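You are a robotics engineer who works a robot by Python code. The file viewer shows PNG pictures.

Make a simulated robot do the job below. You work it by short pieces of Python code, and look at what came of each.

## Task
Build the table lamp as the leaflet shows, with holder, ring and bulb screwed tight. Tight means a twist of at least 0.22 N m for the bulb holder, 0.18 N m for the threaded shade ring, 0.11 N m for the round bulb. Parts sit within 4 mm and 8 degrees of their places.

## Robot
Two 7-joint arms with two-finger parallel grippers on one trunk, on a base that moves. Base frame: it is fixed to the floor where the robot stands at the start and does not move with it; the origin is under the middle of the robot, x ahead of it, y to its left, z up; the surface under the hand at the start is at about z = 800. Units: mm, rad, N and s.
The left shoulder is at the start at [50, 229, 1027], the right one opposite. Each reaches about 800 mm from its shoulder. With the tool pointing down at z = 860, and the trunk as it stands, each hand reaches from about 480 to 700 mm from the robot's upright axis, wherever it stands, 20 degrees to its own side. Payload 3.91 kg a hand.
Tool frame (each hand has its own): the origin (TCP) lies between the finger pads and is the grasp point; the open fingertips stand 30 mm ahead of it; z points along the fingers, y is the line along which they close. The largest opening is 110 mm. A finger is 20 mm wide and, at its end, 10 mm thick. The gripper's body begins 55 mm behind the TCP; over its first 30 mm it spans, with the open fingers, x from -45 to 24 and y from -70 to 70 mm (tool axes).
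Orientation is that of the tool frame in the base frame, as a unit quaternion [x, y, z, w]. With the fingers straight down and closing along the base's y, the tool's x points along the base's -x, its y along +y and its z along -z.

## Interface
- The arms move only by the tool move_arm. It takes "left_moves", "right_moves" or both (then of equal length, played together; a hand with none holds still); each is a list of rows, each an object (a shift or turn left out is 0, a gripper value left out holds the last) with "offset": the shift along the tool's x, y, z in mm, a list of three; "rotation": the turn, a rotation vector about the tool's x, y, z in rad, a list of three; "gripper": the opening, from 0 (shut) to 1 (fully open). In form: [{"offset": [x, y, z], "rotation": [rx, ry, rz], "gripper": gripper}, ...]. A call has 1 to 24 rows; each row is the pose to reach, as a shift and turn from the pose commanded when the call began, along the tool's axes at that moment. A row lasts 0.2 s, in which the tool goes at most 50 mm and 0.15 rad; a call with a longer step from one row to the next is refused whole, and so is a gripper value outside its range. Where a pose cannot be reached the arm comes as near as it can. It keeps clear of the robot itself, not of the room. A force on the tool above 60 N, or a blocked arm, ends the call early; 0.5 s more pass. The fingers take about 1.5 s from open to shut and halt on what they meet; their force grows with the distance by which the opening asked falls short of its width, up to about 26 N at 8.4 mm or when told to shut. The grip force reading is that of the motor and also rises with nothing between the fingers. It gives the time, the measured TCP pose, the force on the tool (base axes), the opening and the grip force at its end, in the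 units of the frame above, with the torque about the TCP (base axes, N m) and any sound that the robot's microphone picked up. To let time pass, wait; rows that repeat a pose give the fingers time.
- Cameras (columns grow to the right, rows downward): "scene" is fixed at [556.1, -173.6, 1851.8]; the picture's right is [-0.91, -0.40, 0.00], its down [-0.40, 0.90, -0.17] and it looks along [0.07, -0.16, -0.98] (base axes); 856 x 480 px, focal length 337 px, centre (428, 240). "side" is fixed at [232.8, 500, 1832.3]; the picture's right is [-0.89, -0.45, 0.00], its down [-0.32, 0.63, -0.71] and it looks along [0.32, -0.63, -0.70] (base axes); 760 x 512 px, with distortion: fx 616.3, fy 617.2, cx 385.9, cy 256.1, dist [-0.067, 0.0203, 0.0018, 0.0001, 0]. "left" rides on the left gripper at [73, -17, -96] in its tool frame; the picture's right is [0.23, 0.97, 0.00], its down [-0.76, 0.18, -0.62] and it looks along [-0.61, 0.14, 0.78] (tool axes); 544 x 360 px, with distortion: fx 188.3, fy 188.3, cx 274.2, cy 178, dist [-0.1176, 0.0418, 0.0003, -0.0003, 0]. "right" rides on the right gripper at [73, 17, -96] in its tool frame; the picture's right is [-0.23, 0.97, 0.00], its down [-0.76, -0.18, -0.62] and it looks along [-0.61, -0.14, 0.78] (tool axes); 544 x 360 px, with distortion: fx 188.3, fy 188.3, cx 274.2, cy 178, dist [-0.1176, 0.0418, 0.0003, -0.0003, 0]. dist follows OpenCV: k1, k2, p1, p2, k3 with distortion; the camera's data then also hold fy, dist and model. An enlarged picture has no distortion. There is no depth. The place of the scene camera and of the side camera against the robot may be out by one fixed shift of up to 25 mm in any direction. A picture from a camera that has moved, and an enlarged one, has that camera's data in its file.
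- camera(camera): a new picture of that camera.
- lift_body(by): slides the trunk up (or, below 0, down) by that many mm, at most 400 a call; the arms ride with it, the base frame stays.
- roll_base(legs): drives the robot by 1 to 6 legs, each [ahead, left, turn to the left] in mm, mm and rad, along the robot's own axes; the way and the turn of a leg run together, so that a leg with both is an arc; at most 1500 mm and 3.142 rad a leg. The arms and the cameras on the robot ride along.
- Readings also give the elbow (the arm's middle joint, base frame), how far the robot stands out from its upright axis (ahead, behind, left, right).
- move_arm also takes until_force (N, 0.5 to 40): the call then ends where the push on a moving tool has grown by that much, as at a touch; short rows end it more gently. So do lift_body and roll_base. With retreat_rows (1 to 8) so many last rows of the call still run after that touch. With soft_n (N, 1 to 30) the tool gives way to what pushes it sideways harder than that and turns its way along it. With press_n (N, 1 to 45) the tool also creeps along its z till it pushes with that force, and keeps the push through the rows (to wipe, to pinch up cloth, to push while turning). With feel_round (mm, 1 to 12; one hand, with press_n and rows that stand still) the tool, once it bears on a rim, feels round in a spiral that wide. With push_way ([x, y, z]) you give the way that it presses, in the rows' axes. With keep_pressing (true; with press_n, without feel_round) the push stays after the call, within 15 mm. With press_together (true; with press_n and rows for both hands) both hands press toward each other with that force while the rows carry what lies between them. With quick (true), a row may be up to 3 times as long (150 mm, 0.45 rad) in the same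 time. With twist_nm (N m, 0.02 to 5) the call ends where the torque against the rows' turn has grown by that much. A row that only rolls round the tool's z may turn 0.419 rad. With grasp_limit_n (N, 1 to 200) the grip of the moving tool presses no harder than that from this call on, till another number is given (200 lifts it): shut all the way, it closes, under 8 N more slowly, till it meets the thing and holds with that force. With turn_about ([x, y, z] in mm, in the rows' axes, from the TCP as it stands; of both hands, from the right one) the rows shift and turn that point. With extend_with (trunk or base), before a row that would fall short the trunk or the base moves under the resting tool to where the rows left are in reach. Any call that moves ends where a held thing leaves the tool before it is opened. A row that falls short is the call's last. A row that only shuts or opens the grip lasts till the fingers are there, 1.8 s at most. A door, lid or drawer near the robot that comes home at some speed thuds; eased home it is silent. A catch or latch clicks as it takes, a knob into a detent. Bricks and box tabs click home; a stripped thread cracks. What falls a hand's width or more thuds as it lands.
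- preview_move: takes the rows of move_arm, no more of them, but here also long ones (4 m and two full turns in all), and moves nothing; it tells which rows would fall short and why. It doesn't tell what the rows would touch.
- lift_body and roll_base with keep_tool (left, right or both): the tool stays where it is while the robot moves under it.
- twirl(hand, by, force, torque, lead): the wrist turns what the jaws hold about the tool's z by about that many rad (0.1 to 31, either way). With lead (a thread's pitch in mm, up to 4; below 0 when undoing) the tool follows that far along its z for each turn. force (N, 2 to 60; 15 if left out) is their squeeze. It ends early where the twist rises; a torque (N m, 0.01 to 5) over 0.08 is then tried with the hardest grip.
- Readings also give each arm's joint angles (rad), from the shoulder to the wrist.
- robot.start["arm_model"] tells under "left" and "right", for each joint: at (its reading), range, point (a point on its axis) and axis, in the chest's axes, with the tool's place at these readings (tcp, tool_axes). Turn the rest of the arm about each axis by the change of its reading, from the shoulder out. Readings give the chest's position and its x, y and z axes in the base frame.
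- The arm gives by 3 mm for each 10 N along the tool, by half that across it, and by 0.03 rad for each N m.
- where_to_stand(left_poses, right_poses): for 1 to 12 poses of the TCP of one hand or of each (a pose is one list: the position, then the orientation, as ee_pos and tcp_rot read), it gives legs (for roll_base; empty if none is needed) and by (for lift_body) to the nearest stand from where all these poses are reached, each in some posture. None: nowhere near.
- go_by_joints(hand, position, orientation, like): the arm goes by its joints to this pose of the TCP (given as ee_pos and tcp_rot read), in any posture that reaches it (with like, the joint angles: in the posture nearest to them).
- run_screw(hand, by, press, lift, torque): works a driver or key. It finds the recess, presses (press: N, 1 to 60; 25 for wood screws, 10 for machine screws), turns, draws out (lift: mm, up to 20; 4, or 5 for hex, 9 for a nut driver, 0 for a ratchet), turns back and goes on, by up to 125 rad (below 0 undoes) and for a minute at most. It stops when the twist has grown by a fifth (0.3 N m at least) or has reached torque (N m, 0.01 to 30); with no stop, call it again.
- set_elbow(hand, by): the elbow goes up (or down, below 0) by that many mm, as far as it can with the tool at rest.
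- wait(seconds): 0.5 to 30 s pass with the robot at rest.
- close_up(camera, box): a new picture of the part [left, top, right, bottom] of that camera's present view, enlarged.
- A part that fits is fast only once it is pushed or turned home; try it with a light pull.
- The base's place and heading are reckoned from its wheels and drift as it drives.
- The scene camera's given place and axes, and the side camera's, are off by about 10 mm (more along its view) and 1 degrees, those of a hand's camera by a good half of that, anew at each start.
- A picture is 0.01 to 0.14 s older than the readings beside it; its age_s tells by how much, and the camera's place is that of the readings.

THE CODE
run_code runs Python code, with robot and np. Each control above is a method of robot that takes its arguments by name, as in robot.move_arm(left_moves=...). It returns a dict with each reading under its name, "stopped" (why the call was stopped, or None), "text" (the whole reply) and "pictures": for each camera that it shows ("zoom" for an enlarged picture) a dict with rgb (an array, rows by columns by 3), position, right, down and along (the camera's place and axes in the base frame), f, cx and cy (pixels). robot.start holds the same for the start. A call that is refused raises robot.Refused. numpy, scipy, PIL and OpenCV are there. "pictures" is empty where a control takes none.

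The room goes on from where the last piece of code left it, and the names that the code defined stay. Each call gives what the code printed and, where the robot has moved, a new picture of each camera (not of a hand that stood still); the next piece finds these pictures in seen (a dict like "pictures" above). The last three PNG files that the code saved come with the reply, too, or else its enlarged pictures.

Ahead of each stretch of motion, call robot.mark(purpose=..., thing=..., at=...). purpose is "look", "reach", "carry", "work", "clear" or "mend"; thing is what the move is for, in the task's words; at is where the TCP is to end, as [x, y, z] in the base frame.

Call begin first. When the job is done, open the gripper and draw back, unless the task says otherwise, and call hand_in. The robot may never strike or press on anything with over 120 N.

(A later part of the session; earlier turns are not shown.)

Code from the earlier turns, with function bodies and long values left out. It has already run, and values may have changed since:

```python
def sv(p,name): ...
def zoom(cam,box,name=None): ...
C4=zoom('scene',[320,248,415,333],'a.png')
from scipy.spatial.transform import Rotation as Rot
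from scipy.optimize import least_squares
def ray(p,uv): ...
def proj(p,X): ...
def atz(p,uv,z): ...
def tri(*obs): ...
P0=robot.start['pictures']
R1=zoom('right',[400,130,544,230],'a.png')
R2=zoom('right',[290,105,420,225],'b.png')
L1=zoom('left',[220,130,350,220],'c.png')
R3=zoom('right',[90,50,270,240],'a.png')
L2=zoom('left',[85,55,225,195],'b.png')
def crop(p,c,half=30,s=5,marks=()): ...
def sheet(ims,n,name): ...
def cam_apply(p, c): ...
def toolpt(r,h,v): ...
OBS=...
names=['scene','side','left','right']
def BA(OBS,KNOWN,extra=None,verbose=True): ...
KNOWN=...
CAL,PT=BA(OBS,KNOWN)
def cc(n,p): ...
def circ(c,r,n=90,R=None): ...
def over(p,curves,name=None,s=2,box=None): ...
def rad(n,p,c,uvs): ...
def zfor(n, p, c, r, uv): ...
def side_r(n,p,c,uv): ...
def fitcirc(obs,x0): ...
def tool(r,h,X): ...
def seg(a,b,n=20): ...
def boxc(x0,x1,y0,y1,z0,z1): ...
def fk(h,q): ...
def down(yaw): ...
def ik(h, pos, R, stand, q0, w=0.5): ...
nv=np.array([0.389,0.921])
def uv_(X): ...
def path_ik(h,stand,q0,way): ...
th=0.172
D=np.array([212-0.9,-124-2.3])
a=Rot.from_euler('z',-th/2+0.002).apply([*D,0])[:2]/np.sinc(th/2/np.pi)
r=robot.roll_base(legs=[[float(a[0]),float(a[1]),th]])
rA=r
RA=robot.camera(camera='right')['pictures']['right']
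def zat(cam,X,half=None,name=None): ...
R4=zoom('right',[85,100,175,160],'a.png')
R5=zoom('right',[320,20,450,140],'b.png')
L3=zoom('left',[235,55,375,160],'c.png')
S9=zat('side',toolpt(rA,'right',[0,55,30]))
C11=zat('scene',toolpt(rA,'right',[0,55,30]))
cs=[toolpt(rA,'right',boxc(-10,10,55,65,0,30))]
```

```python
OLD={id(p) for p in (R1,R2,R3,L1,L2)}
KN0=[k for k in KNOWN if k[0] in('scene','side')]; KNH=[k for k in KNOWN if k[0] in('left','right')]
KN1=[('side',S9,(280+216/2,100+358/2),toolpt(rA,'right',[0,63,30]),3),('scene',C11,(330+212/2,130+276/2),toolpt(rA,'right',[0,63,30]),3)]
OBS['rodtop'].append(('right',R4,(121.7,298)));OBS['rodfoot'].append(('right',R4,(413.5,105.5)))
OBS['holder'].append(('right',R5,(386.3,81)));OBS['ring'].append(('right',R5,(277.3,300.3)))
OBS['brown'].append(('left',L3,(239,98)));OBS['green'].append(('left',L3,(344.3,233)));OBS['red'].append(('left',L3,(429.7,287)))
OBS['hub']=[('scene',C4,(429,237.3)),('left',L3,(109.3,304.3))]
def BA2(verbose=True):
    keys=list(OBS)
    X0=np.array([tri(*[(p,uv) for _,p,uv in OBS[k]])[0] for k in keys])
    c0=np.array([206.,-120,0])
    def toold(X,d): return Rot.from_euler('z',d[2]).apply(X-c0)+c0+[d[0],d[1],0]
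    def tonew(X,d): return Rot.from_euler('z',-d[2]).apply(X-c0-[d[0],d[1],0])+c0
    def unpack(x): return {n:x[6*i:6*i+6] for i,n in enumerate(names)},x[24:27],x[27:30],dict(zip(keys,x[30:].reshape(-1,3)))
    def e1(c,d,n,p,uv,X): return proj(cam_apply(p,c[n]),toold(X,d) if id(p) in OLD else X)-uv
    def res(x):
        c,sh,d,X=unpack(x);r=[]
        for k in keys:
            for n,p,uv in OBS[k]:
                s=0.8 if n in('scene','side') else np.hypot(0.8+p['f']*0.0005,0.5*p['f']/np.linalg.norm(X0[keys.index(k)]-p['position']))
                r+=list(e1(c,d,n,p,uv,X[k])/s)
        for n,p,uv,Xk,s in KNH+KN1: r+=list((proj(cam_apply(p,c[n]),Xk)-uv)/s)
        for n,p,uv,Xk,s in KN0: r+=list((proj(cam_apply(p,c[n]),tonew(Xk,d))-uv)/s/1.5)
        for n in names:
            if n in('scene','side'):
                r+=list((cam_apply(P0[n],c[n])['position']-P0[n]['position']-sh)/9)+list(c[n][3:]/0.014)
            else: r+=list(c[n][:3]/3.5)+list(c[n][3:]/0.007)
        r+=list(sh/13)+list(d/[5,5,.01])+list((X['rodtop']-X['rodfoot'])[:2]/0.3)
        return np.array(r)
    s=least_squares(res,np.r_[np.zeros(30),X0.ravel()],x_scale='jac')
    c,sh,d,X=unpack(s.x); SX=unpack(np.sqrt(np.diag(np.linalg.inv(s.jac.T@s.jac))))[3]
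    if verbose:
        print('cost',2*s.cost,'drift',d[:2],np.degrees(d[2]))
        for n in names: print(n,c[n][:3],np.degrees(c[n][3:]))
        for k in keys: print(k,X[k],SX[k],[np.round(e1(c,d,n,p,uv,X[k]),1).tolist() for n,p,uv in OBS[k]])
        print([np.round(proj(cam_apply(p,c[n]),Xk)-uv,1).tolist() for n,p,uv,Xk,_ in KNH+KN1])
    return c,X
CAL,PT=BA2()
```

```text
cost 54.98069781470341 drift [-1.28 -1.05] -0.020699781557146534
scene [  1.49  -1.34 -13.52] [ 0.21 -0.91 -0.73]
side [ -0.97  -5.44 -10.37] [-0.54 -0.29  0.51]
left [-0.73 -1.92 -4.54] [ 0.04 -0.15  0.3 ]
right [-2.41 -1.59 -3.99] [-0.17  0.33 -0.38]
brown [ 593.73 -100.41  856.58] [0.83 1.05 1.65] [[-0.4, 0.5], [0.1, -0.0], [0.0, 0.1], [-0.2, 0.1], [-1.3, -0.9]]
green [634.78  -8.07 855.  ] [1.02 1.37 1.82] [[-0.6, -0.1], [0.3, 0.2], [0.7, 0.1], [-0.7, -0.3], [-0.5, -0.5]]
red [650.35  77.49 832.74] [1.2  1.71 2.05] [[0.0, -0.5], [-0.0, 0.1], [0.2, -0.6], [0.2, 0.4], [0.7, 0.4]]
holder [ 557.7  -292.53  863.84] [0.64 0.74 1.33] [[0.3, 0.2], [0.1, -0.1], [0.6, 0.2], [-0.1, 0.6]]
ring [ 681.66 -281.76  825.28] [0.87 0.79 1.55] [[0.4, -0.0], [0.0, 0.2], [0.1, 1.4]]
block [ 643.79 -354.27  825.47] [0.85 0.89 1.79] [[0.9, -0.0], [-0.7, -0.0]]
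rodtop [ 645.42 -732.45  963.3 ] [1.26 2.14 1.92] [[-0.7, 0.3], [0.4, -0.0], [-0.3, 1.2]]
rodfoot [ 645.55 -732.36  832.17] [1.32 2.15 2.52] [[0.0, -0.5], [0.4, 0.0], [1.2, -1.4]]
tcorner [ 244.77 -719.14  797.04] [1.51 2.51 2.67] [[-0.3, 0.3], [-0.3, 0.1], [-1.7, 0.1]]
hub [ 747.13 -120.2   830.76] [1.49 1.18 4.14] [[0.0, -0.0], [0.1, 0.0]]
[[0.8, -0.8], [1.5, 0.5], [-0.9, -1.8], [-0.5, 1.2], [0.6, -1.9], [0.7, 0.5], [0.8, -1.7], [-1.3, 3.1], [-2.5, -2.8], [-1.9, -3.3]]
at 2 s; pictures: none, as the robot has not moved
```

```python
robot.mark(purpose='reach',thing='brown bead',at=[594,-100,852])
r=robot.lift_body(by=175);print(r['text']);rB=r;last=r
R6=zat('right',(PT['rodtop']+PT['rodfoot'])/2,name='a.png')
R7=zat('right',(PT['holder']+PT['ring'])/2,half=60,name='b.png')
def pose(r,h): return np.array(r[h+'_ee_pos'],float),Rot.from_quat(r[h+'_tcp_rot'])
CMD={h:pose(r,h) for h in('left','right')}
def mkrows(h,ps,Rs,gs=None,ref=None):
    p0,R0=ref or CMD[h]; rows=[]
    for i,(p,R) in enumerate(zip(ps,Rs)):
        d={'offset':R0.inv().apply(np.array(p)-p0).tolist(),'rotation':(R0.inv()*R).as_rotvec().tolist()}
        if gs is not None and gs[i] is not None: d['gripper']=float(gs[i])
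        rows.append(d)
    return rows
def ease(n):
    t=np.arange(1,n+1)/n; return 0.35*t+0.65*t*t*(3-2*t)
def line(h,P,R,n):
    p0,R0=CMD[h]; w=(R*R0.inv()).as_rotvec()
    return [p0+(np.array(P)-p0)*s for s in ease(n)],[Rot.from_rotvec(w*s)*R0 for s in ease(n)]
ps,Rs=line('left',[450,330,1100],down(0.9),15)
print(robot.preview_move(left_moves=mkrows('left',ps,Rs))['text'])
stand=(*r['robot x, y, heading'],r['chest position'][2])
path_ik('left',stand,r['left_joint angles'],[('park',[450,330,1100],0.9)])
qb,e,pts=ik('right',[594,-100,985],down(0.0),stand,[1.45,0.4,-1.6,1.8,1.4,-1.6,1.6]);print(qb,e)
for s in np.linspace(0,1,9):
    q=np.array(r['right_joint angles'])*(1-s)+qb*s;x,M,pts=fk('right',q);Rb=Rot.from_euler('z',stand[2]);c=np.array([stand[0],stand[1],stand[3]])
    print(Rb.apply(x)+c,Rb.apply(M[:,2]),Rb.apply(pts[3])+c,Rb.apply(pts[5])+c)
```

```text
time_s: 4.8
left_ee_pos: [623.4, -127.0, 1280.2]
left_tcp_rot: [-0.086, 0.996, 0.001, 0.0]
left_force: [0.8, -0.5, 0.2]
left_wrist_torque: [0.02, 0.0, 0.02]
left_finger_gap: 110.1
left_finger_force: 0.0
left_joint angles: [2.007, -0.105, -1.232, 1.08, -1.292, 2.011, -1.817]
left_elbow: [495.1, 111.5, 1337.0]
right_ee_pos: [616.8, -502.2, 1244.9]
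right_tcp_rot: [-0.086, 0.996, -0.001, 0.0]
right_force: [0.1, -0.4, 0.6]
right_wrist_torque: [0.03, -0.01, -0.02]
right_finger_gap: 110.3
right_finger_force: 0.1
right_joint angles: [0.127, 2.121, 0.166, 1.716, 2.166, -1.758, 0.215]
right_elbow: [340.9, -595.7, 1367.0]
trunk travel left (down, up): [-422.0, 81.0]
robot x, y, heading: [206.1, -123.3, 0.172]
stands out: [454.0, 295.0, 295.0, 559.0]
chest position: [206.7, -120.7, 1202.3]
chest axes: [[0.9853, 0.1711, -0.0001], [-0.1711, 0.9853, 0.0], [0.0001, 0.0, 1.0]]
every row is in reach
park [ 1.6   1.59 -1.29  2.12 -1.4   1.84 -1.86] err 0.0 margin 0.17 elbow [ 175.  419. 1208.]
[ 1.46  0.43 -1.54  1.91  1.47 -1.59  1.65] 0.00018601439894237493
[ 615.65 -504.41 1245.41] [ 0. -0. -1.] [ 338.2  -599.2  1368.35] [ 615.48 -504.31 1435.41]
[ 614.56 -530.43 1181.6 ] [-0.02  0.14 -0.99] [ 334.38 -630.47 1305.86] [ 618.61 -556.24 1369.79]
[ 622.32 -517.02 1113.84] [-0.06  0.26 -0.96] [ 349.35 -643.55 1241.64] [ 634.32 -565.52 1297.16]
[ 635.85 -468.41 1055.96] [-0.12  0.34 -0.93] [ 381.74 -637.94 1184.38] [ 658.94 -532.38 1233.38]
[ 647.82 -394.6  1016.26] [-0.18  0.36 -0.91] [ 427.18 -614.58 1141.59] [ 682.77 -463.77 1189.73]
[ 650.69 -308.78  995.66] [-0.23  0.33 -0.92] [ 479.05 -575.72 1118.39] [ 693.97 -371.83 1169.59]
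[ 640.52 -224.39  988.83] [-0.23  0.25 -0.94] [ 529.59 -524.56 1116.84] [ 683.34 -271.3  1167.9 ]
[ 619.19 -152.48  987.58] [-0.15  0.13 -0.98] [ 571.2  -464.86 1135.67] [ 648.19 -176.76 1173.78]
[ 594. -100.  985.] [-0. -0. -1.] [ 597.62 -400.57 1170.71] [ 593.99  -99.99 1175.  ]
at 5 s; pictures: scene, right, left, side, a.png, b.png
```

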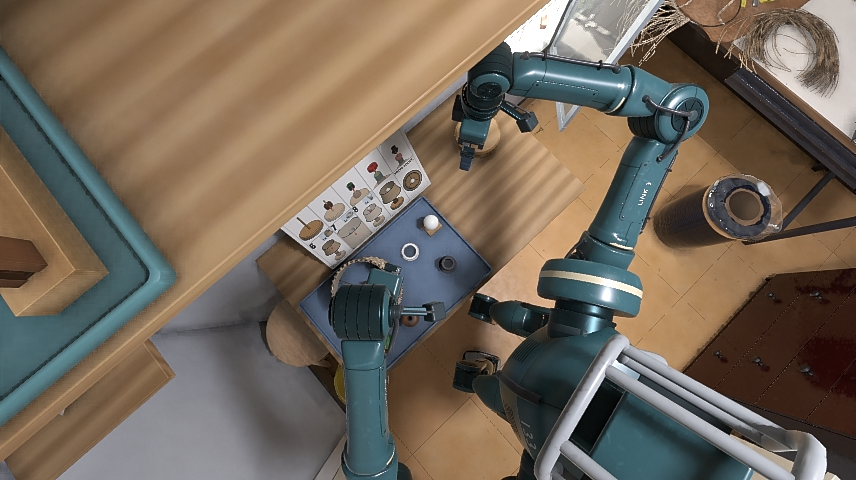

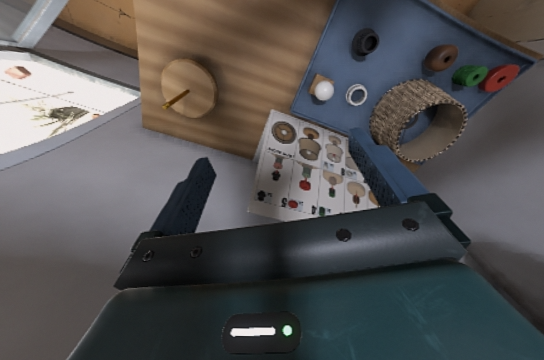

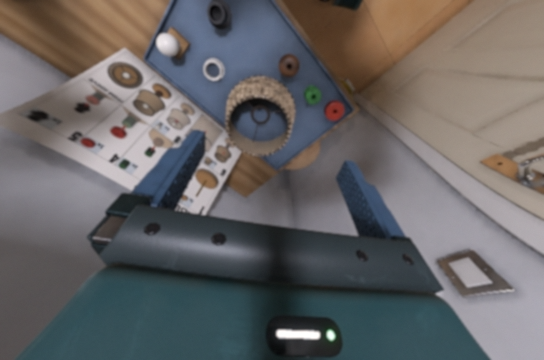

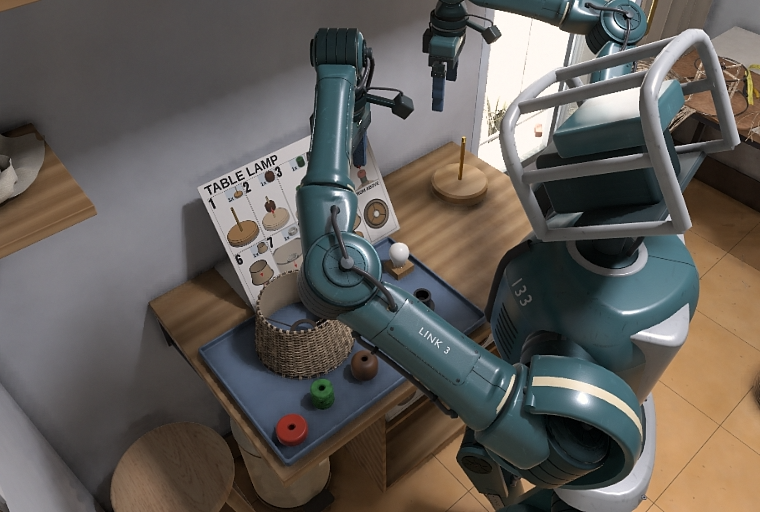

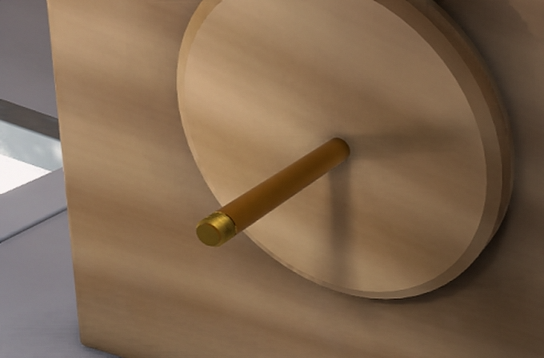

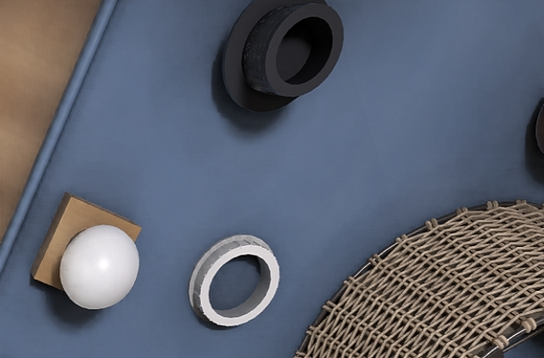

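```python
R8=zat('right',PT['green'],half=55)
robot.mark(purpose='clear',thing='left hand out of the way over the tray',at=[450,330,1100])
r=robot.move_arm(left_moves=mkrows('left',ps,Rs));print(r['stopped'],r['left_ee_pos'],r['left_elbow'],r['left_joint angles'],r['chest position'])
if not r['stopped']:
    robot.mark(purpose='reach',thing='brown bead',at=[594,-100,852])
    r=robot.go_by_joints(hand='right',position=[590,-100.5,990],orientation=down(0).as_quat().tolist(),like=qb.tolist());print(r['text']);last=r
    CMD['right']=(np.array([590,-100.5,990.]),down(0))
    R9=zat('right',PT['brown'],name='a.png');print(proj(cc('right',R9),PT['brown']))
    sv(R8,'b.png')
```

```text
None [449.5, 329.1, 1098.4] [176.7, 423.4, 1204.5] [1.89, 1.593, -1.576, 2.136, -1.401, 1.838, -1.848] [206.5, -120.6, 1202.3]
time_s: 11.9
left_ee_pos: [450.6, 328.9, 1099.8]
left_tcp_rot: [-0.435, 0.9, 0.0, -0.001]
left_force: [-0.4, 0.1, -0.6]
left_wrist_torque: [0.03, 0.02, 0.01]
left_finger_gap: 110.1
left_finger_force: 0.1
left_joint angles: [1.888, 1.592, -1.576, 2.138, -1.403, 1.838, -1.845]
left_elbow: [176.4, 423.1, 1206.0]
right_ee_pos: [590.7, -99.4, 990.5]
right_tcp_rot: [0.001, 1.0, -0.001, 0.0]
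right_force: [0.5, -0.7, -0.6]
right_wrist_torque: [-0.01, -0.02, -0.01]
right_finger_gap: 110.3
right_finger_force: 0.0
right_joint angles: [1.44, 0.44, -1.503, 1.934, 1.464, -1.625, 1.662]
right_elbow: [594.0, -401.6, 1167.6]
trunk travel left (down, up): [-422.0, 81.0]
robot x, y, heading: [206.0, -123.3, 0.172]
stands out: [429.0, 295.0, 600.0, 398.0]
chest position: [206.5, -120.5, 1203.7]
chest axes: [[0.9853, 0.1711, 0.0], [-0.1711, 0.9853, 0.0], [0.0, 0.0, 1.0]]
[270.39 184.26]
at 12 s; pictures: scene, right, left, side, a.png, b.png
```

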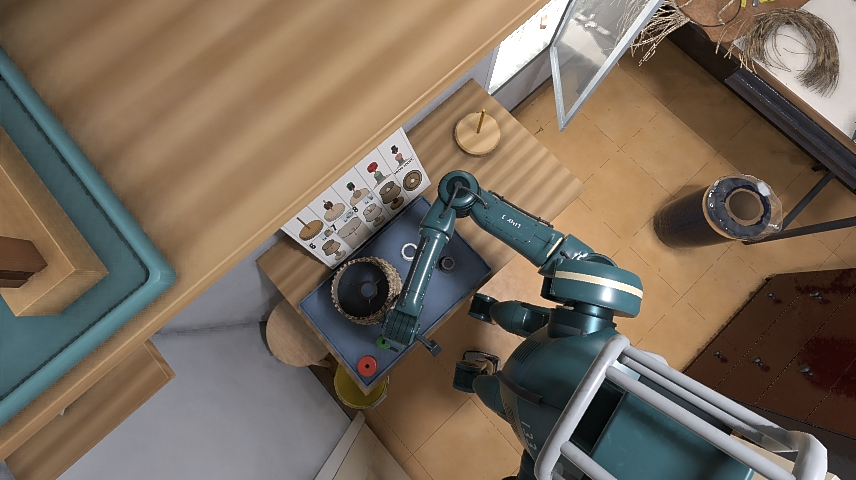

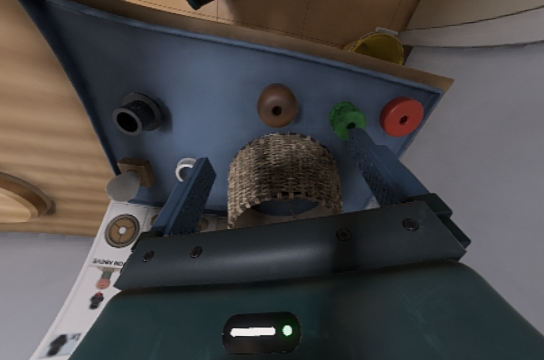

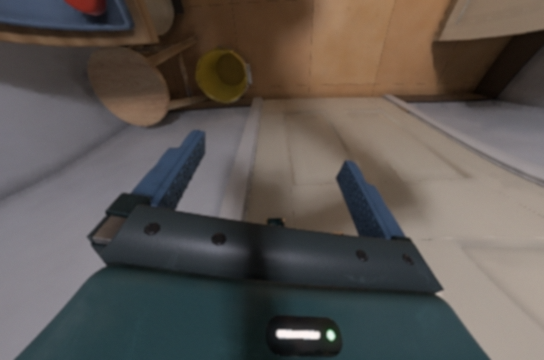

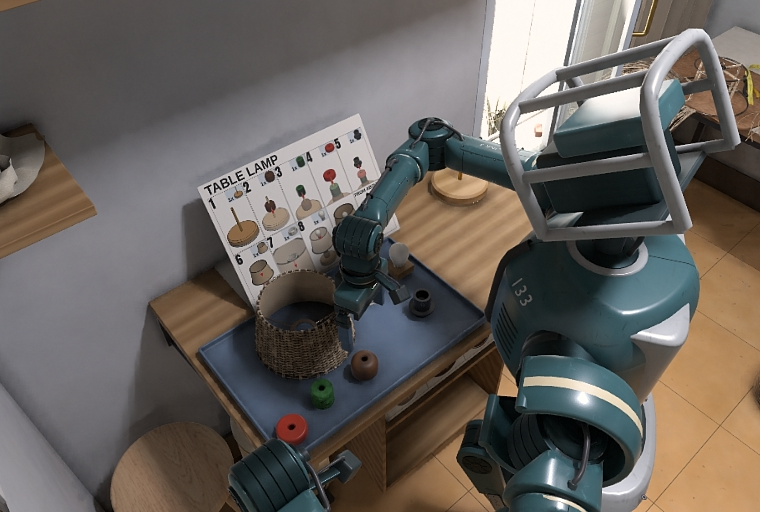

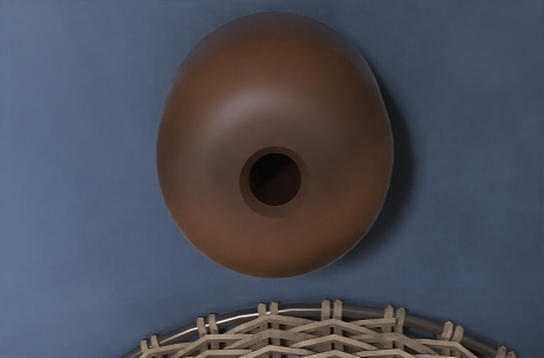

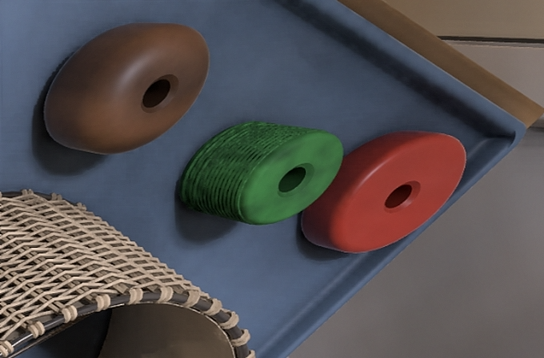

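```python
R10=zat('right',PT['red']);R11=zat('right',PT['holder']);R12=zoom('right',[205,125,365,240])
S10=zat('side',toolpt(last,'right',[0,0,-60]))
sheet([crop(R9,(274.5,182),70,2),crop(R10,proj(cc('right',R10),PT['red']),70,2),crop(R11,proj(cc('right',R11),PT['holder']),140,1),crop(R6,(208,234),35,4),
crop(R6,(338,149),35,4),crop(R7,(305,48),70,2),crop(R7,(240,286),70,2),crop(R8,(296,178),35,4)],4,'a.png')
over(cc('side',S10),[toolpt(last,'right',boxc(-45,-24,-16,16,-100,-70)),toolpt(last,'right',boxc(-10,10,55,65,0,30))],'b.png',2,(130,30,630,500));
```

```text
at 12 s; pictures: a.png, b.png
```

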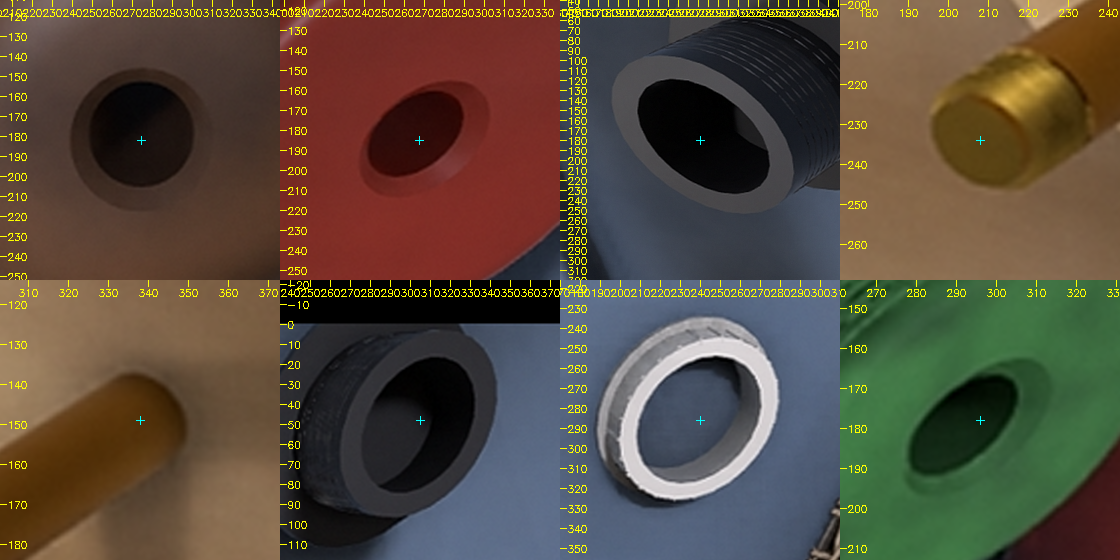

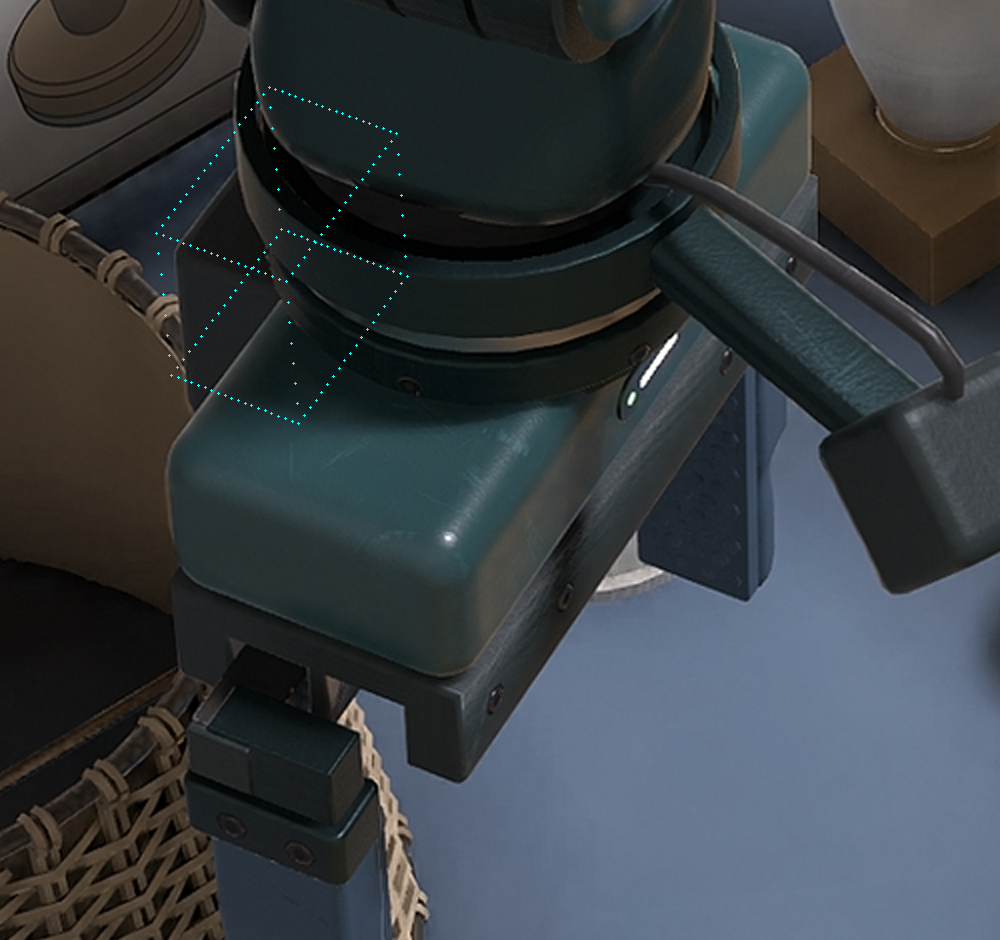

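```python
OBS['brown'].append(('right',R9,(274.7,181.7)))
OBS['red'].append(('right',R10,np.round(proj(cc('right',R10),PT['red']))+[2.3,-1]))
OBS['holder']+=[('right',R11,np.round(proj(cc('right',R11),PT['holder']))+[3.5,-4]),('right',R7,(303.7,48))]
OBS['rodtop'].append(('right',R6,(208.5,234.3)));OBS['rodfoot'].append(('right',R6,(338,149)))
OBS['ring'].append(('right',R7,(239.5,285.5)));OBS['green'].append(('right',R8,(295.7,179.5)))
CAL,PT=BA2()
from scipy.interpolate import CubicSpline, PchipInterpolator
def tilt(yaw,th): return Rot.from_euler('z',yaw)*Rot.from_euler('y',-th)*Rot.from_quat([0,1,0,0])
def spline(way,vmax=42,wmax=0.12,h='right',n=None):
    # way: list of (pos,Rot); smooth path from the commanded pose, eased in and out
    p0,R0=CMD[h]; P=[p0]+[np.array(w[0],float) for w in way]; W=[np.zeros(3)]+[(w[1]*R0.inv()).as_rotvec() for w in way]
    Y=np.c_[np.array(P)/vmax,np.array(W)/wmax]
    s=np.r_[0,np.cumsum(np.linalg.norm(np.diff(Y,axis=0),axis=1)**0.6)]
    f=PchipInterpolator(s,Y); t=np.linspace(0,s[-1],800); F=f(t); dF=np.diff(F,axis=0)
    L=np.r_[0,np.cumsum(np.maximum(np.linalg.norm(dF[:,:3],axis=1),np.linalg.norm(dF[:,3:],axis=1)))]
    n=n or int(np.ceil(L[-1]+2.0))
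    v=np.minimum(1,np.minimum(np.arange(1,n+1),np.arange(n,0,-1))/3.0); a=np.cumsum(v)/v.sum()*L[-1]
    G=f(np.interp(a,L,t))
    return [g[:3]*vmax for g in G],[Rot.from_rotvec(g[3:]*wmax)*R0 for g in G]
def rep(r,h='right'):
    p,R=pose(r,h)
    print('t',r['time_s'],'stopped:',r['stopped'],'| pos',p,'cmd',CMD[h][0],'drot',np.degrees((R*CMD[h][1].inv()).as_rotvec()),'F',r[h+'_force'],'T',r[h+'_wrist_torque'],'gap',r[h+'_finger_gap'],'gf',r[h+'_finger_force'],'q',r[h+'_joint angles'],'chest',r['chest position'][2])
    for l in r['text'].splitlines():
        if not l.startswith(('time_s','left_','right_ee','right_tcp','right_force:','right_wrist_torque:','right_finger','right_joint','right_elbow','trunk travel','robot x','stands out','chest ')): print('   ',l)
def go(ps,Rs,gs=None,h='right',**kw):
    global last
    if gs is not None and np.isscalar(gs): gs=[gs]*len(ps)
    n=len(ps);k=int(np.ceil(n/24));idx=np.array_split(np.arange(n),k)
    for ii in idx:
        r=robot.move_arm(**{h+'_moves':mkrows(h,[ps[i] for i in ii],[Rs[i] for i in ii],None if gs is None else [gs[i] for i in ii])},**kw)
        CMD[h]=(np.array(ps[ii[-1]],float),Rs[ii[-1]]);last=r;rep(r,h)
        if r['stopped'] or any(x in kw for x in('soft_n','press_n')): CMD[h]=pose(r,h)
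        if r['stopped']: break
    return r
def prev(ps,Rs,h='right'):
    ii=np.unique(np.linspace(0,len(ps)-1,min(24,len(ps))).round().astype(int))
    print(len(ps),robot.preview_move(**{h+'_moves':mkrows(h,[ps[i] for i in ii],[Rs[i] for i in ii])})['text'])
RT=tilt(0,np.radians(40));print(RT.as_matrix())
bc=PT['brown']-[0,0,23]; G=bc-RT.apply([0,0,16])
ps,Rs=spline([(G+[-14,0,48],RT),(G,RT)],vmax=28);prev(ps,Rs)
for p,R in zip(ps,Rs):print(p,np.degrees((R*down(0).inv()).as_rotvec()))
off=G-bc;rt=PT['rodtop']
prev(ps+[G+[0,0,100],np.array([590,-400,1000]),rt+off+[0,0,40],rt+off+[0,0,-108]],Rs+[RT]*4)
```

```text
cost 61.65770318184544 drift [-0.96 -1.5 ] 0.010657208848810693
scene [  0.97  -1.17 -14.64] [ 0.2  -0.89 -0.74]
side [ -0.91  -2.68 -12.79] [-0.44 -0.31  0.5 ]
left [-0.9  -1.83 -4.46] [ 0.08 -0.08  0.32]
right [-2.3  -1.61 -4.12] [-0.2   0.28 -0.49]
brown [593.69 -99.85 855.67] [0.46 0.44 0.9 ] [[-0.4, 0.5], [0.1, 0.0], [-0.1, 0.2], [-0.2, 0.1], [-1.0, -0.6], [-0.9, -0.1]]
green [634.88  -7.3  854.02] [0.55 0.54 0.97] [[-0.7, -0.1], [0.1, 0.0], [0.7, 0.3], [-0.6, -0.4], [-0.4, -0.3], [-0.4, -1.3]]
red [650.4   78.41 831.6 ] [0.6  0.61 1.03] [[0.1, -0.5], [-0.1, 0.0], [0.4, -0.4], [0.2, 0.0], [0.6, 0.4], [-0.3, -0.4]]
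holder [ 557.57 -292.47  862.98] [0.44 0.47 0.64] [[0.5, 0.0], [0.4, 0.2], [0.3, 0.2], [0.0, 0.5], [0.1, 0.5], [0.4, 1.3]]
ring [ 681.81 -281.57  824.64] [0.55 0.51 0.91] [[0.3, -0.1], [0.2, 0.3], [0.5, 1.5], [-0.2, 0.5]]
block [ 643.86 -354.09  825.14] [0.61 0.71 1.24] [[0.8, -0.0], [-0.6, -0.0]]
rodtop [ 645.39 -732.03  964.25] [0.78 1.18 1.33] [[-0.8, 0.5], [0.3, 0.1], [0.0, 1.0], [-2.1, 0.7]]
rodfoot [ 645.53 -731.99  833.3 ] [0.83 1.19 1.69] [[-0.0, -0.6], [0.3, -0.3], [2.0, -1.9], [0.4, -1.0]]
tcorner [ 244.34 -719.34  797.34] [0.95 1.61 1.99] [[-0.1, 0.3], [-0.3, 0.1], [-1.6, -0.0]]
hub [ 747.45 -119.7   829.46] [1.12 0.63 3.76] [[0.0, -0.1], [0.3, 0.1]]
[[1.0, -1.1], [1.7, 0.1], [-0.8, -1.7], [-0.4, 1.3], [0.5, -1.9], [0.5, 0.6], [0.8, -1.8], [-1.3, 3.1], [-2.4, -3.1], [-1.7, -3.4]]
[[-0.77  0.    0.64]
 [ 0.    1.    0.  ]
 [-0.64  0.   -0.77]]
11 every row is in reach
[ 588.32 -100.47  987.23] [ 0.   -2.06  0.  ]
[ 585.17 -100.4   981.52] [ 0.   -6.17  0.  ]
[ 580.94 -100.3   972.4 ] [  0.   -12.34   0.  ]
[ 577.3  -100.2   962.38] [  0.   -18.51   0.  ]
[ 574.24 -100.1   951.02] [  0.   -24.67   0.  ]
[ 571.77 -100.    937.33] [  0.   -30.84   0.  ]
[569.96 -99.9  917.94] [  0. -37.   0.]
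[569.4  -99.85 892.83] [  0. -40.   0.]
[574.12 -99.85 868.26] [  0. -40.   0.]
[580.13 -99.85 852.64] [  0. -40.   0.]
[583.4  -99.85 844.93] [  0. -40.   0.]
15 right hand would fall short: row 13, 14, 15 (row 13: joint 4 at its end (1 is at the shoulder); short by 194.0 mm and 0.0 rad; another posture of the arm reaches the last pose; with extend_with the robot looks for a place from which the rows are in reach)
at 12 s; pictures: scene, side
```

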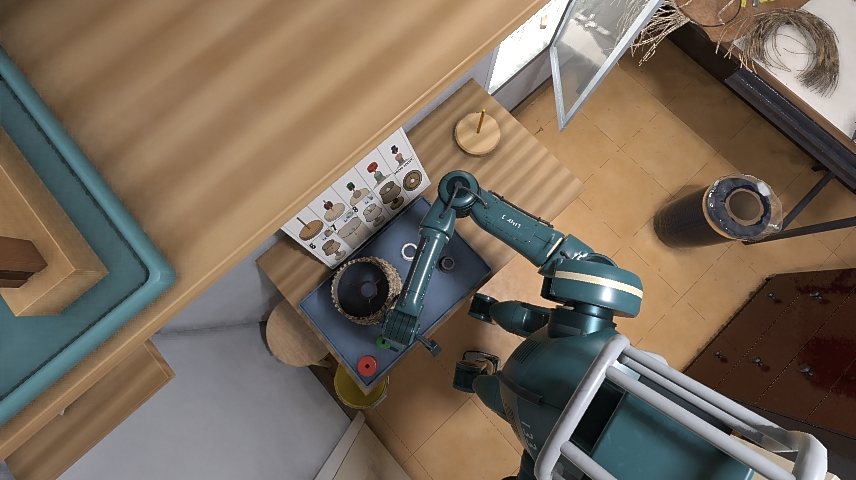

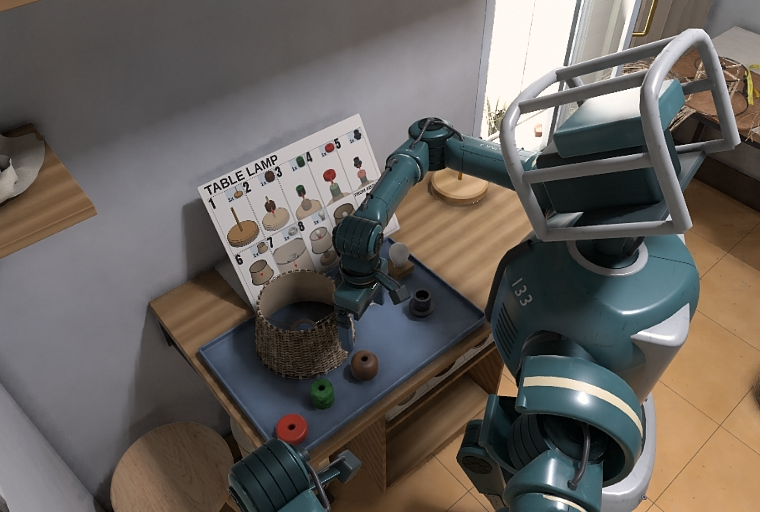

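```python
sc=cc('scene',P0['scene']);sd=cc('side',P0['side'])
lb=tri((sc,(431,183)),(sd,(400,231)))[0];o,d=ray(sd,(359,114));t=(lb[:2]@nv-o[:2]@nv)/(d[:2]@nv);lt=o+t*d
print('leaflet',lb,uv_(lb),lt,uv_(lt))
prev(ps+[G+[0,0,50],np.array([615,-200,925]),np.array([655,-300,950]),np.array([657,-400,975]),np.array([640,-550,1010]),rt+off+[0,0,40],rt+off+[0,0,-108]],Rs+[RT]*7)
```

```text
leaflet [ 720.65 -523.61  788.6 ] [ 867.41 -201.91  788.6 ] [ 857.51 -581.42 1058.93] [1015.94 -201.91 1058.93]
18 every row is in reach
at 12 s; pictures: scene, side
```

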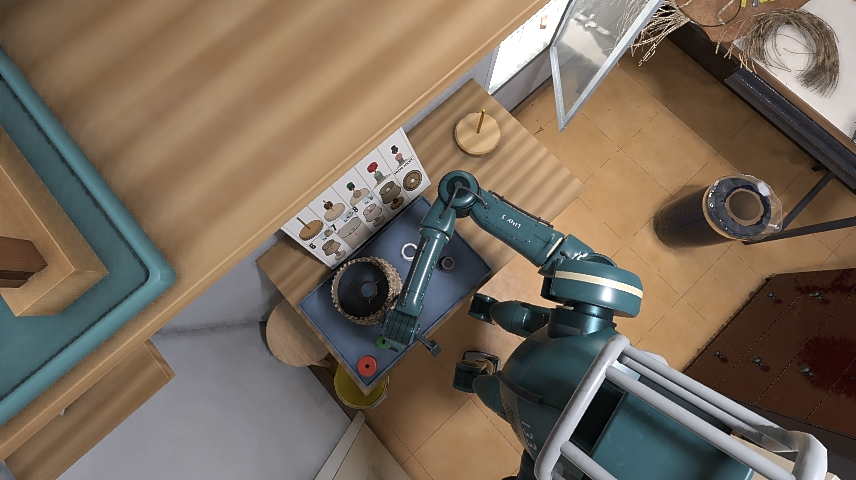

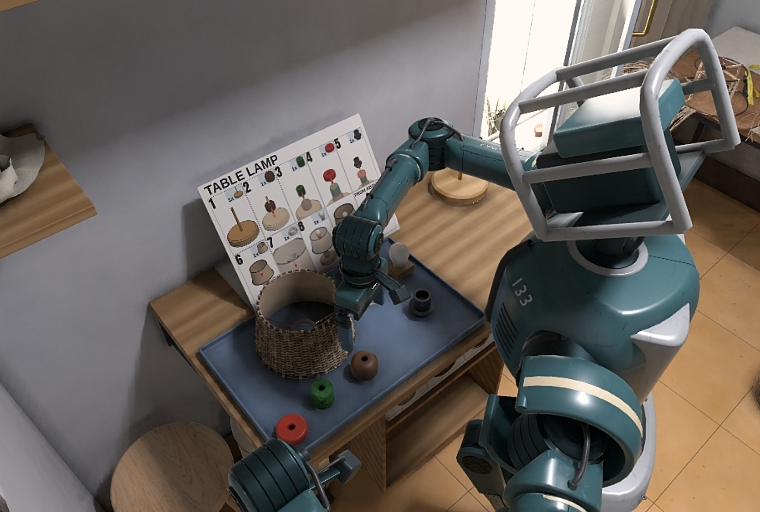

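```python
robot.mark(purpose='reach',thing='brown bead',at=G.tolist())
r=go(ps,Rs,0.72)
R13=zat('right',bc,half=75,name='a.png')
def grip(g,**kw):
    return go([CMD['right'][0]],[CMD['right'][1]],g,**kw)
if not r['stopped'] and np.linalg.norm(np.array(r['right_ee_pos'])-G)<3:
    r=grip(0)
    R14=zat('right',bc,half=75,name='b.png')
```

```text
t 14.7 stopped: None | pos [583.7 -97.8 846.9] cmd [583.4  -99.85 844.93] drot [-0.04 -0.13  0.11] F [-0.3, 0.4, -0.2] T [0.03, 0.02, 0.0] gap 78.8 gf 0.0 q [1.262, 0.255, -2.053, 2.019, 0.44, -1.628, 2.19] chest 1201.1
    right joints allow a turn about the tool's z of: [1.92, -5.76]
t 16.0 stopped: None | pos [583.8 -97.7 847. ] cmd [583.4  -99.85 844.93] drot [-0.04 -0.24  0.11] F [-0.6, 0.1, 0.1] T [0.03, -0.01, 0.03] gap 52.0 gf 25.5 q [1.262, 0.255, -2.053, 2.019, 0.44, -1.628, 2.19] chest 1201.1
    right_mean force: [-0.04, 0.17, 0.16]
    right joints allow a turn about the tool's z of: [1.92, -5.76]
at 16 s; pictures: scene, right, side, a.png, b.png
```

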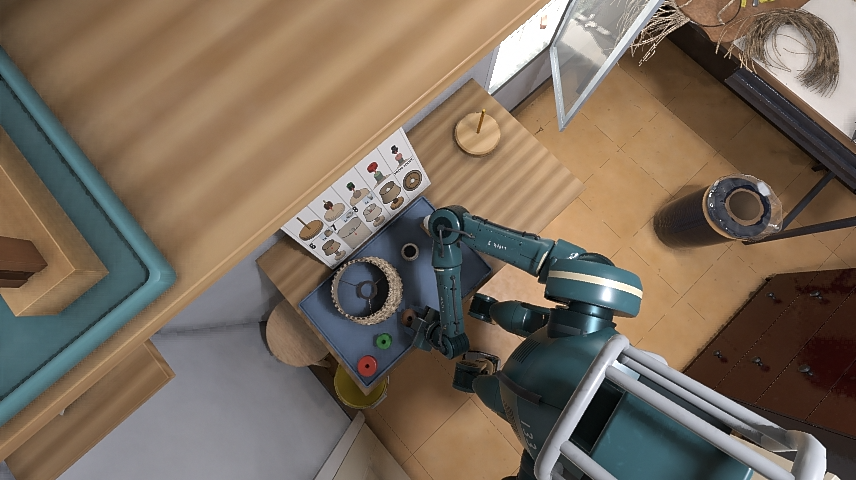

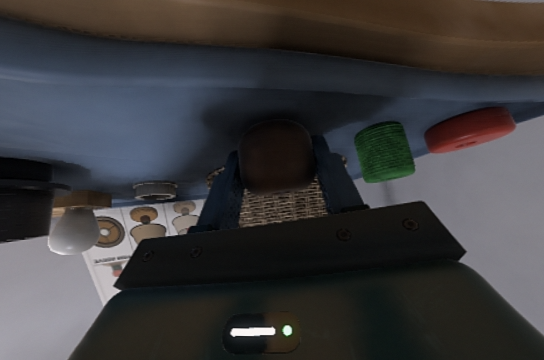

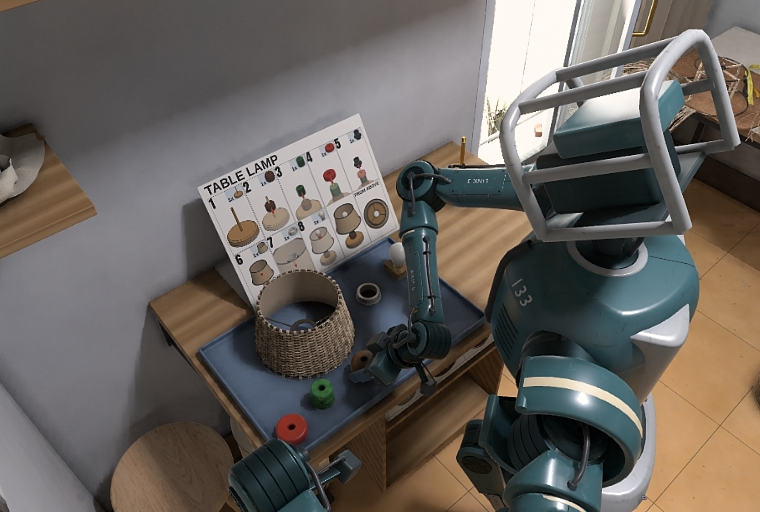

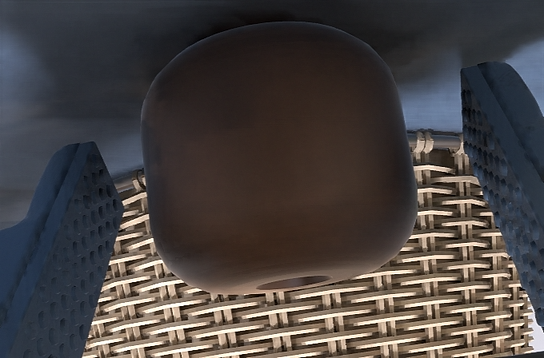

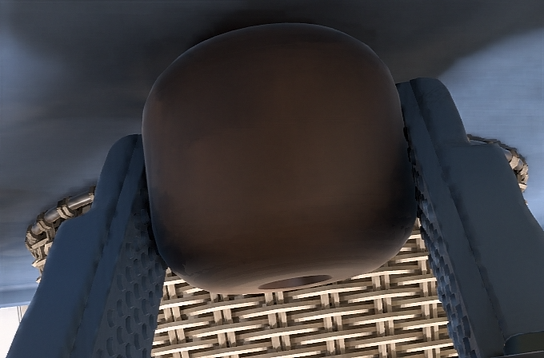

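```python
H=rt+off+[0,0,23+8]
ps,Rs=spline([(G+[0,0,40],RT),([615,-200,925],RT),([655,-300,950],RT),([657,-400,975],RT),([644,-550,1015],RT),(H+[0,35,16],RT),(H,RT)]);prev(ps,Rs)
robot.mark(purpose='carry',thing='brown bead',at=(rt+off+[0,0,-108]).tolist())
r=go(ps,Rs)
R15=zat('right',rt+[0,0,12],name='a.png');S11=zat('side',rt+[0,0,12],name='b.png');C12=zat('scene',rt+[0,0,12],name='c.png')
for n,p in(('right',R15),('side',S11),('scene',C12)): print(proj(cc(n,p),[rt,rt+[0,0,8],rt+[0,0,54]]))
```

```text
19 every row is in reach
t 20.4 stopped: None | pos [ 633.3 -731.3 1006.9] cmd [ 635.11 -732.03 1007.51] drot [-0.04 -0.13  0.11] F [-0.1, 0.7, -0.8] T [-0.04, 0.01, 0.0] gap 52.0 gf 26.0 q [1.894, 2.058, -1.871, 1.609, 1.63, -0.887, -0.33] chest 1203.4
    right joints allow a turn about the tool's z of: [3.316, -2.618]
[[261.1   93.71]
 [269.48 150.62]
 [321.62 504.69]]
[[374.26 281.28]
 [375.78 265.2 ]
 [384.79 170.39]]
[[424.89 253.85]
 [427.38 244.64]
 [442.53 188.65]]
at 20 s; pictures: scene, right, side, a.png, b.png, c.png
```

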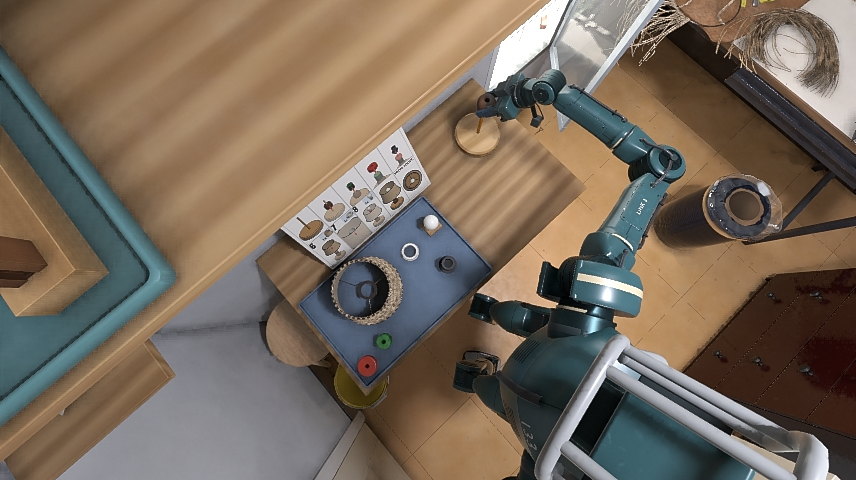

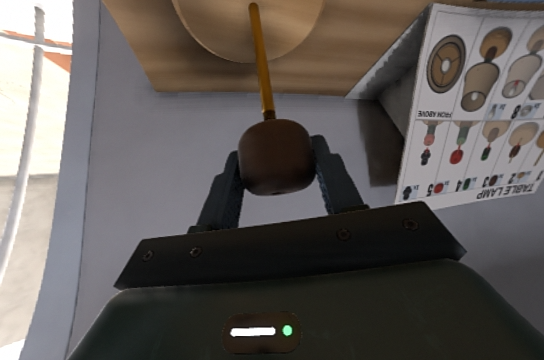

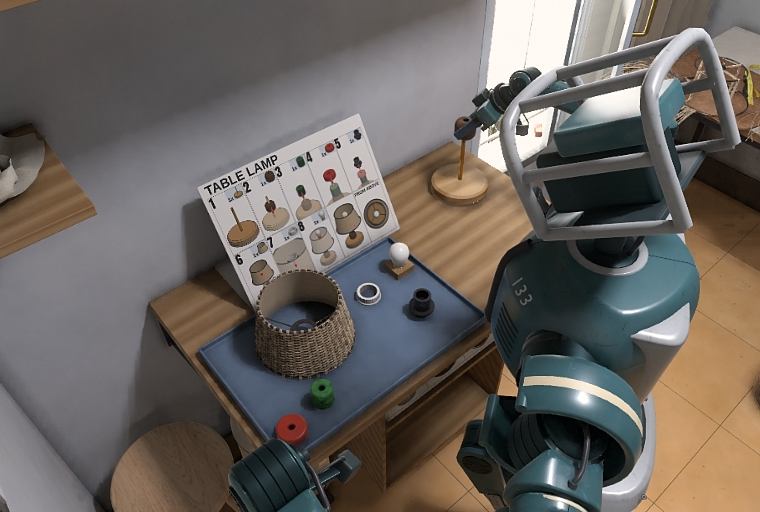

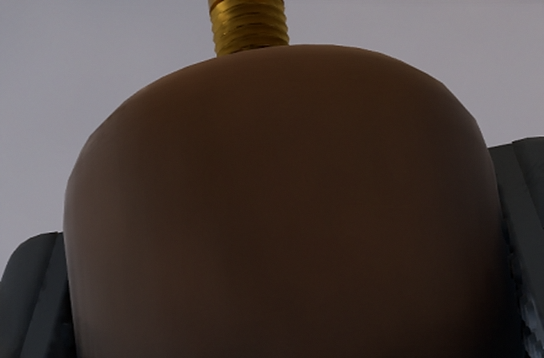

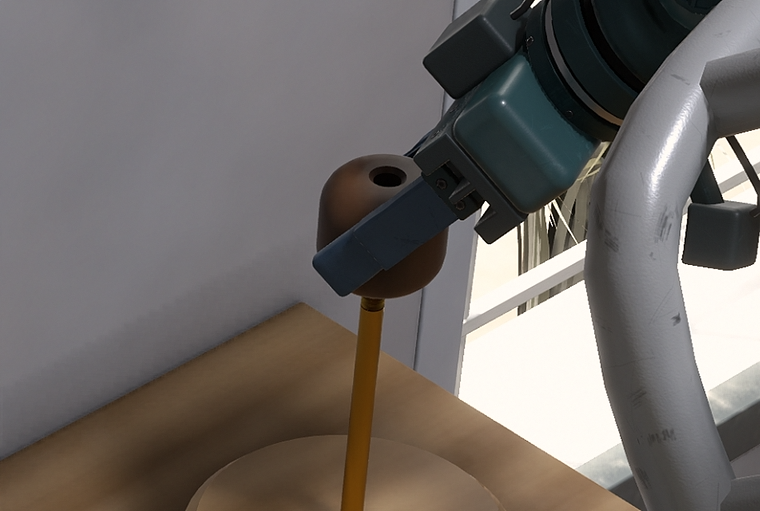

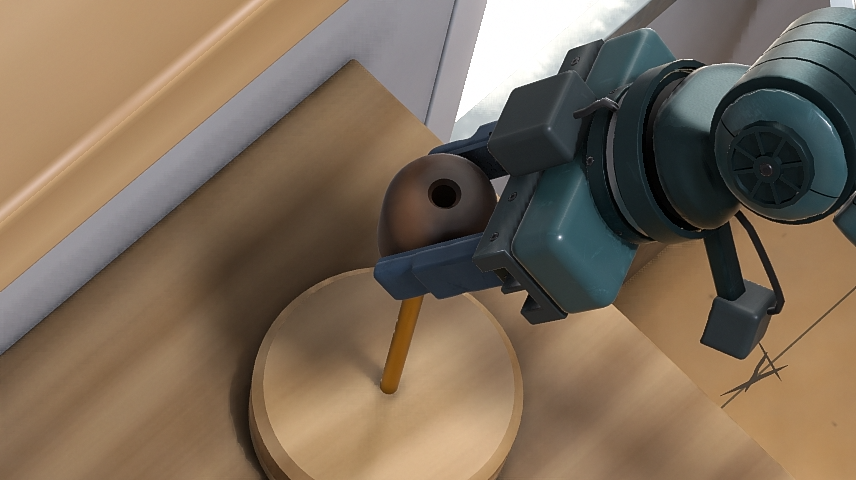

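```python
def atcmd(p,r=None,cmd=None):
    # hand camera picture re-posed from the noisy reading to the commanded pose, calibrated
    pm,Rm=pose(r or last,'right');pc,Rc=cmd or CMD['right'];D=Rc*Rm.inv();q=dict(p)
    q['position']=pc+D.apply(np.array(p['position'])-pm)
    for k in('right','down','along'): q[k]=D.apply(np.array(p[k]))
    return cc('right',q)
X,e=tri((cc('side',S11),(387.5,176)),(cc('scene',C12),(445,193)));print(X,e,X-rt)
R16=zoom('right',[120,0,420,200]);q=atcmd(R16)
over(q,[circ([*rt[:2],z],5,12) for z in(833,900,952)]+[circ([*rt[:2],rt[2]+54],7.6,20)],'a.png',3,(130,0,420,358))
q=atcmd(R15);o,d=ray(q,(249.5,18));print('rod in hand cam',o+d*(rt[0]-o[0])/d[0])
print('bore',tri((cc('side',S11),(387.5,176)),(cc('scene',C12),(445,193)),(atcmd(R16),(287,348))))
sheet([crop(S11,(387.5,176)),crop(C12,(445,193))],2,'b.png')
```

```text
[ 643.81 -731.77 1016.19] [0.1 0.1] [-1.59  0.26 51.94]
rod in hand cam [ 645.39 -732.62  954.88]
bore (array([ 643.91, -732.83, 1016.44]), array([0.86, 0.99, 1.79]))
at 20 s; pictures: a.png, b.png
```

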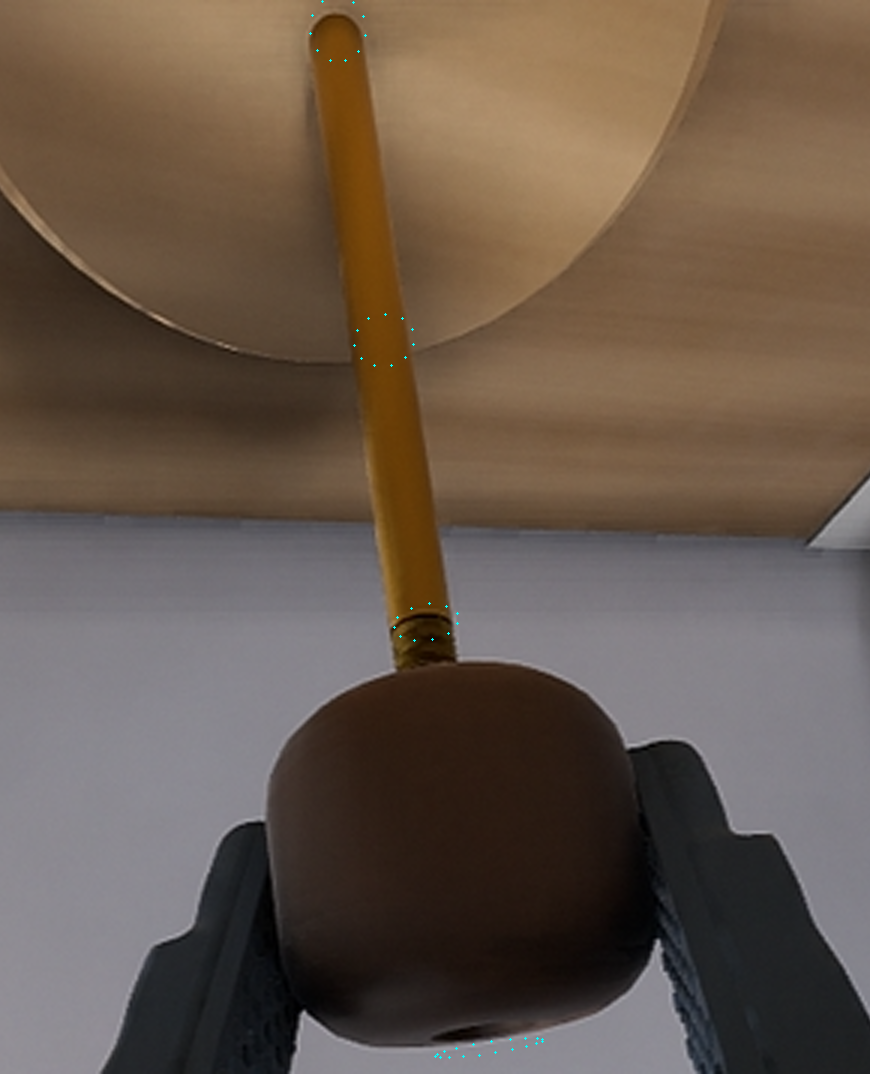

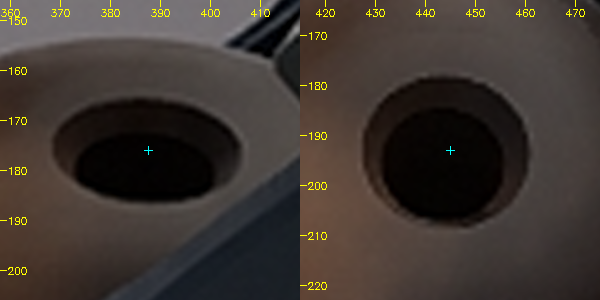

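```python
H2=H+[1.5,-0.5,0]
zs=[-2,-8,-20,-40,-60,-80,-100,-120,-130,-133,-135,-136.5,-138,-139.5,-141]
r=go([H2+[0,0,z] for z in zs],[RT]*len(zs),until_force=5)
S12=zat('side',rt+[0,0,-65],name='a.png')
```

```text
t 21.6 stopped: stopped in row 3 (right hand): the force on the tool changed by as much as was asked; the commanded pose now lies on the row's line, as far along as the tool got | pos [ 637.8 -733.6 1000.3] cmd [ 636.61 -732.53  866.51] drot [-0.04 -0.24  0.11] F [-0.3, -0.1, -1.4] T [-0.02, -0.02, 0.01] gap 52.0 gf 25.8 q [1.89, 2.047, -1.89, 1.595, 1.639, -0.864, -0.337] chest 1203.2
    right joints allow a turn about the tool's z of: [3.316, -2.618]
    stopped in row 3 (right hand): the force on the tool changed by as much as was asked; the commanded pose now lies on the row's line, as far along as the tool got
at 22 s; pictures: scene, right, side, a.png
```

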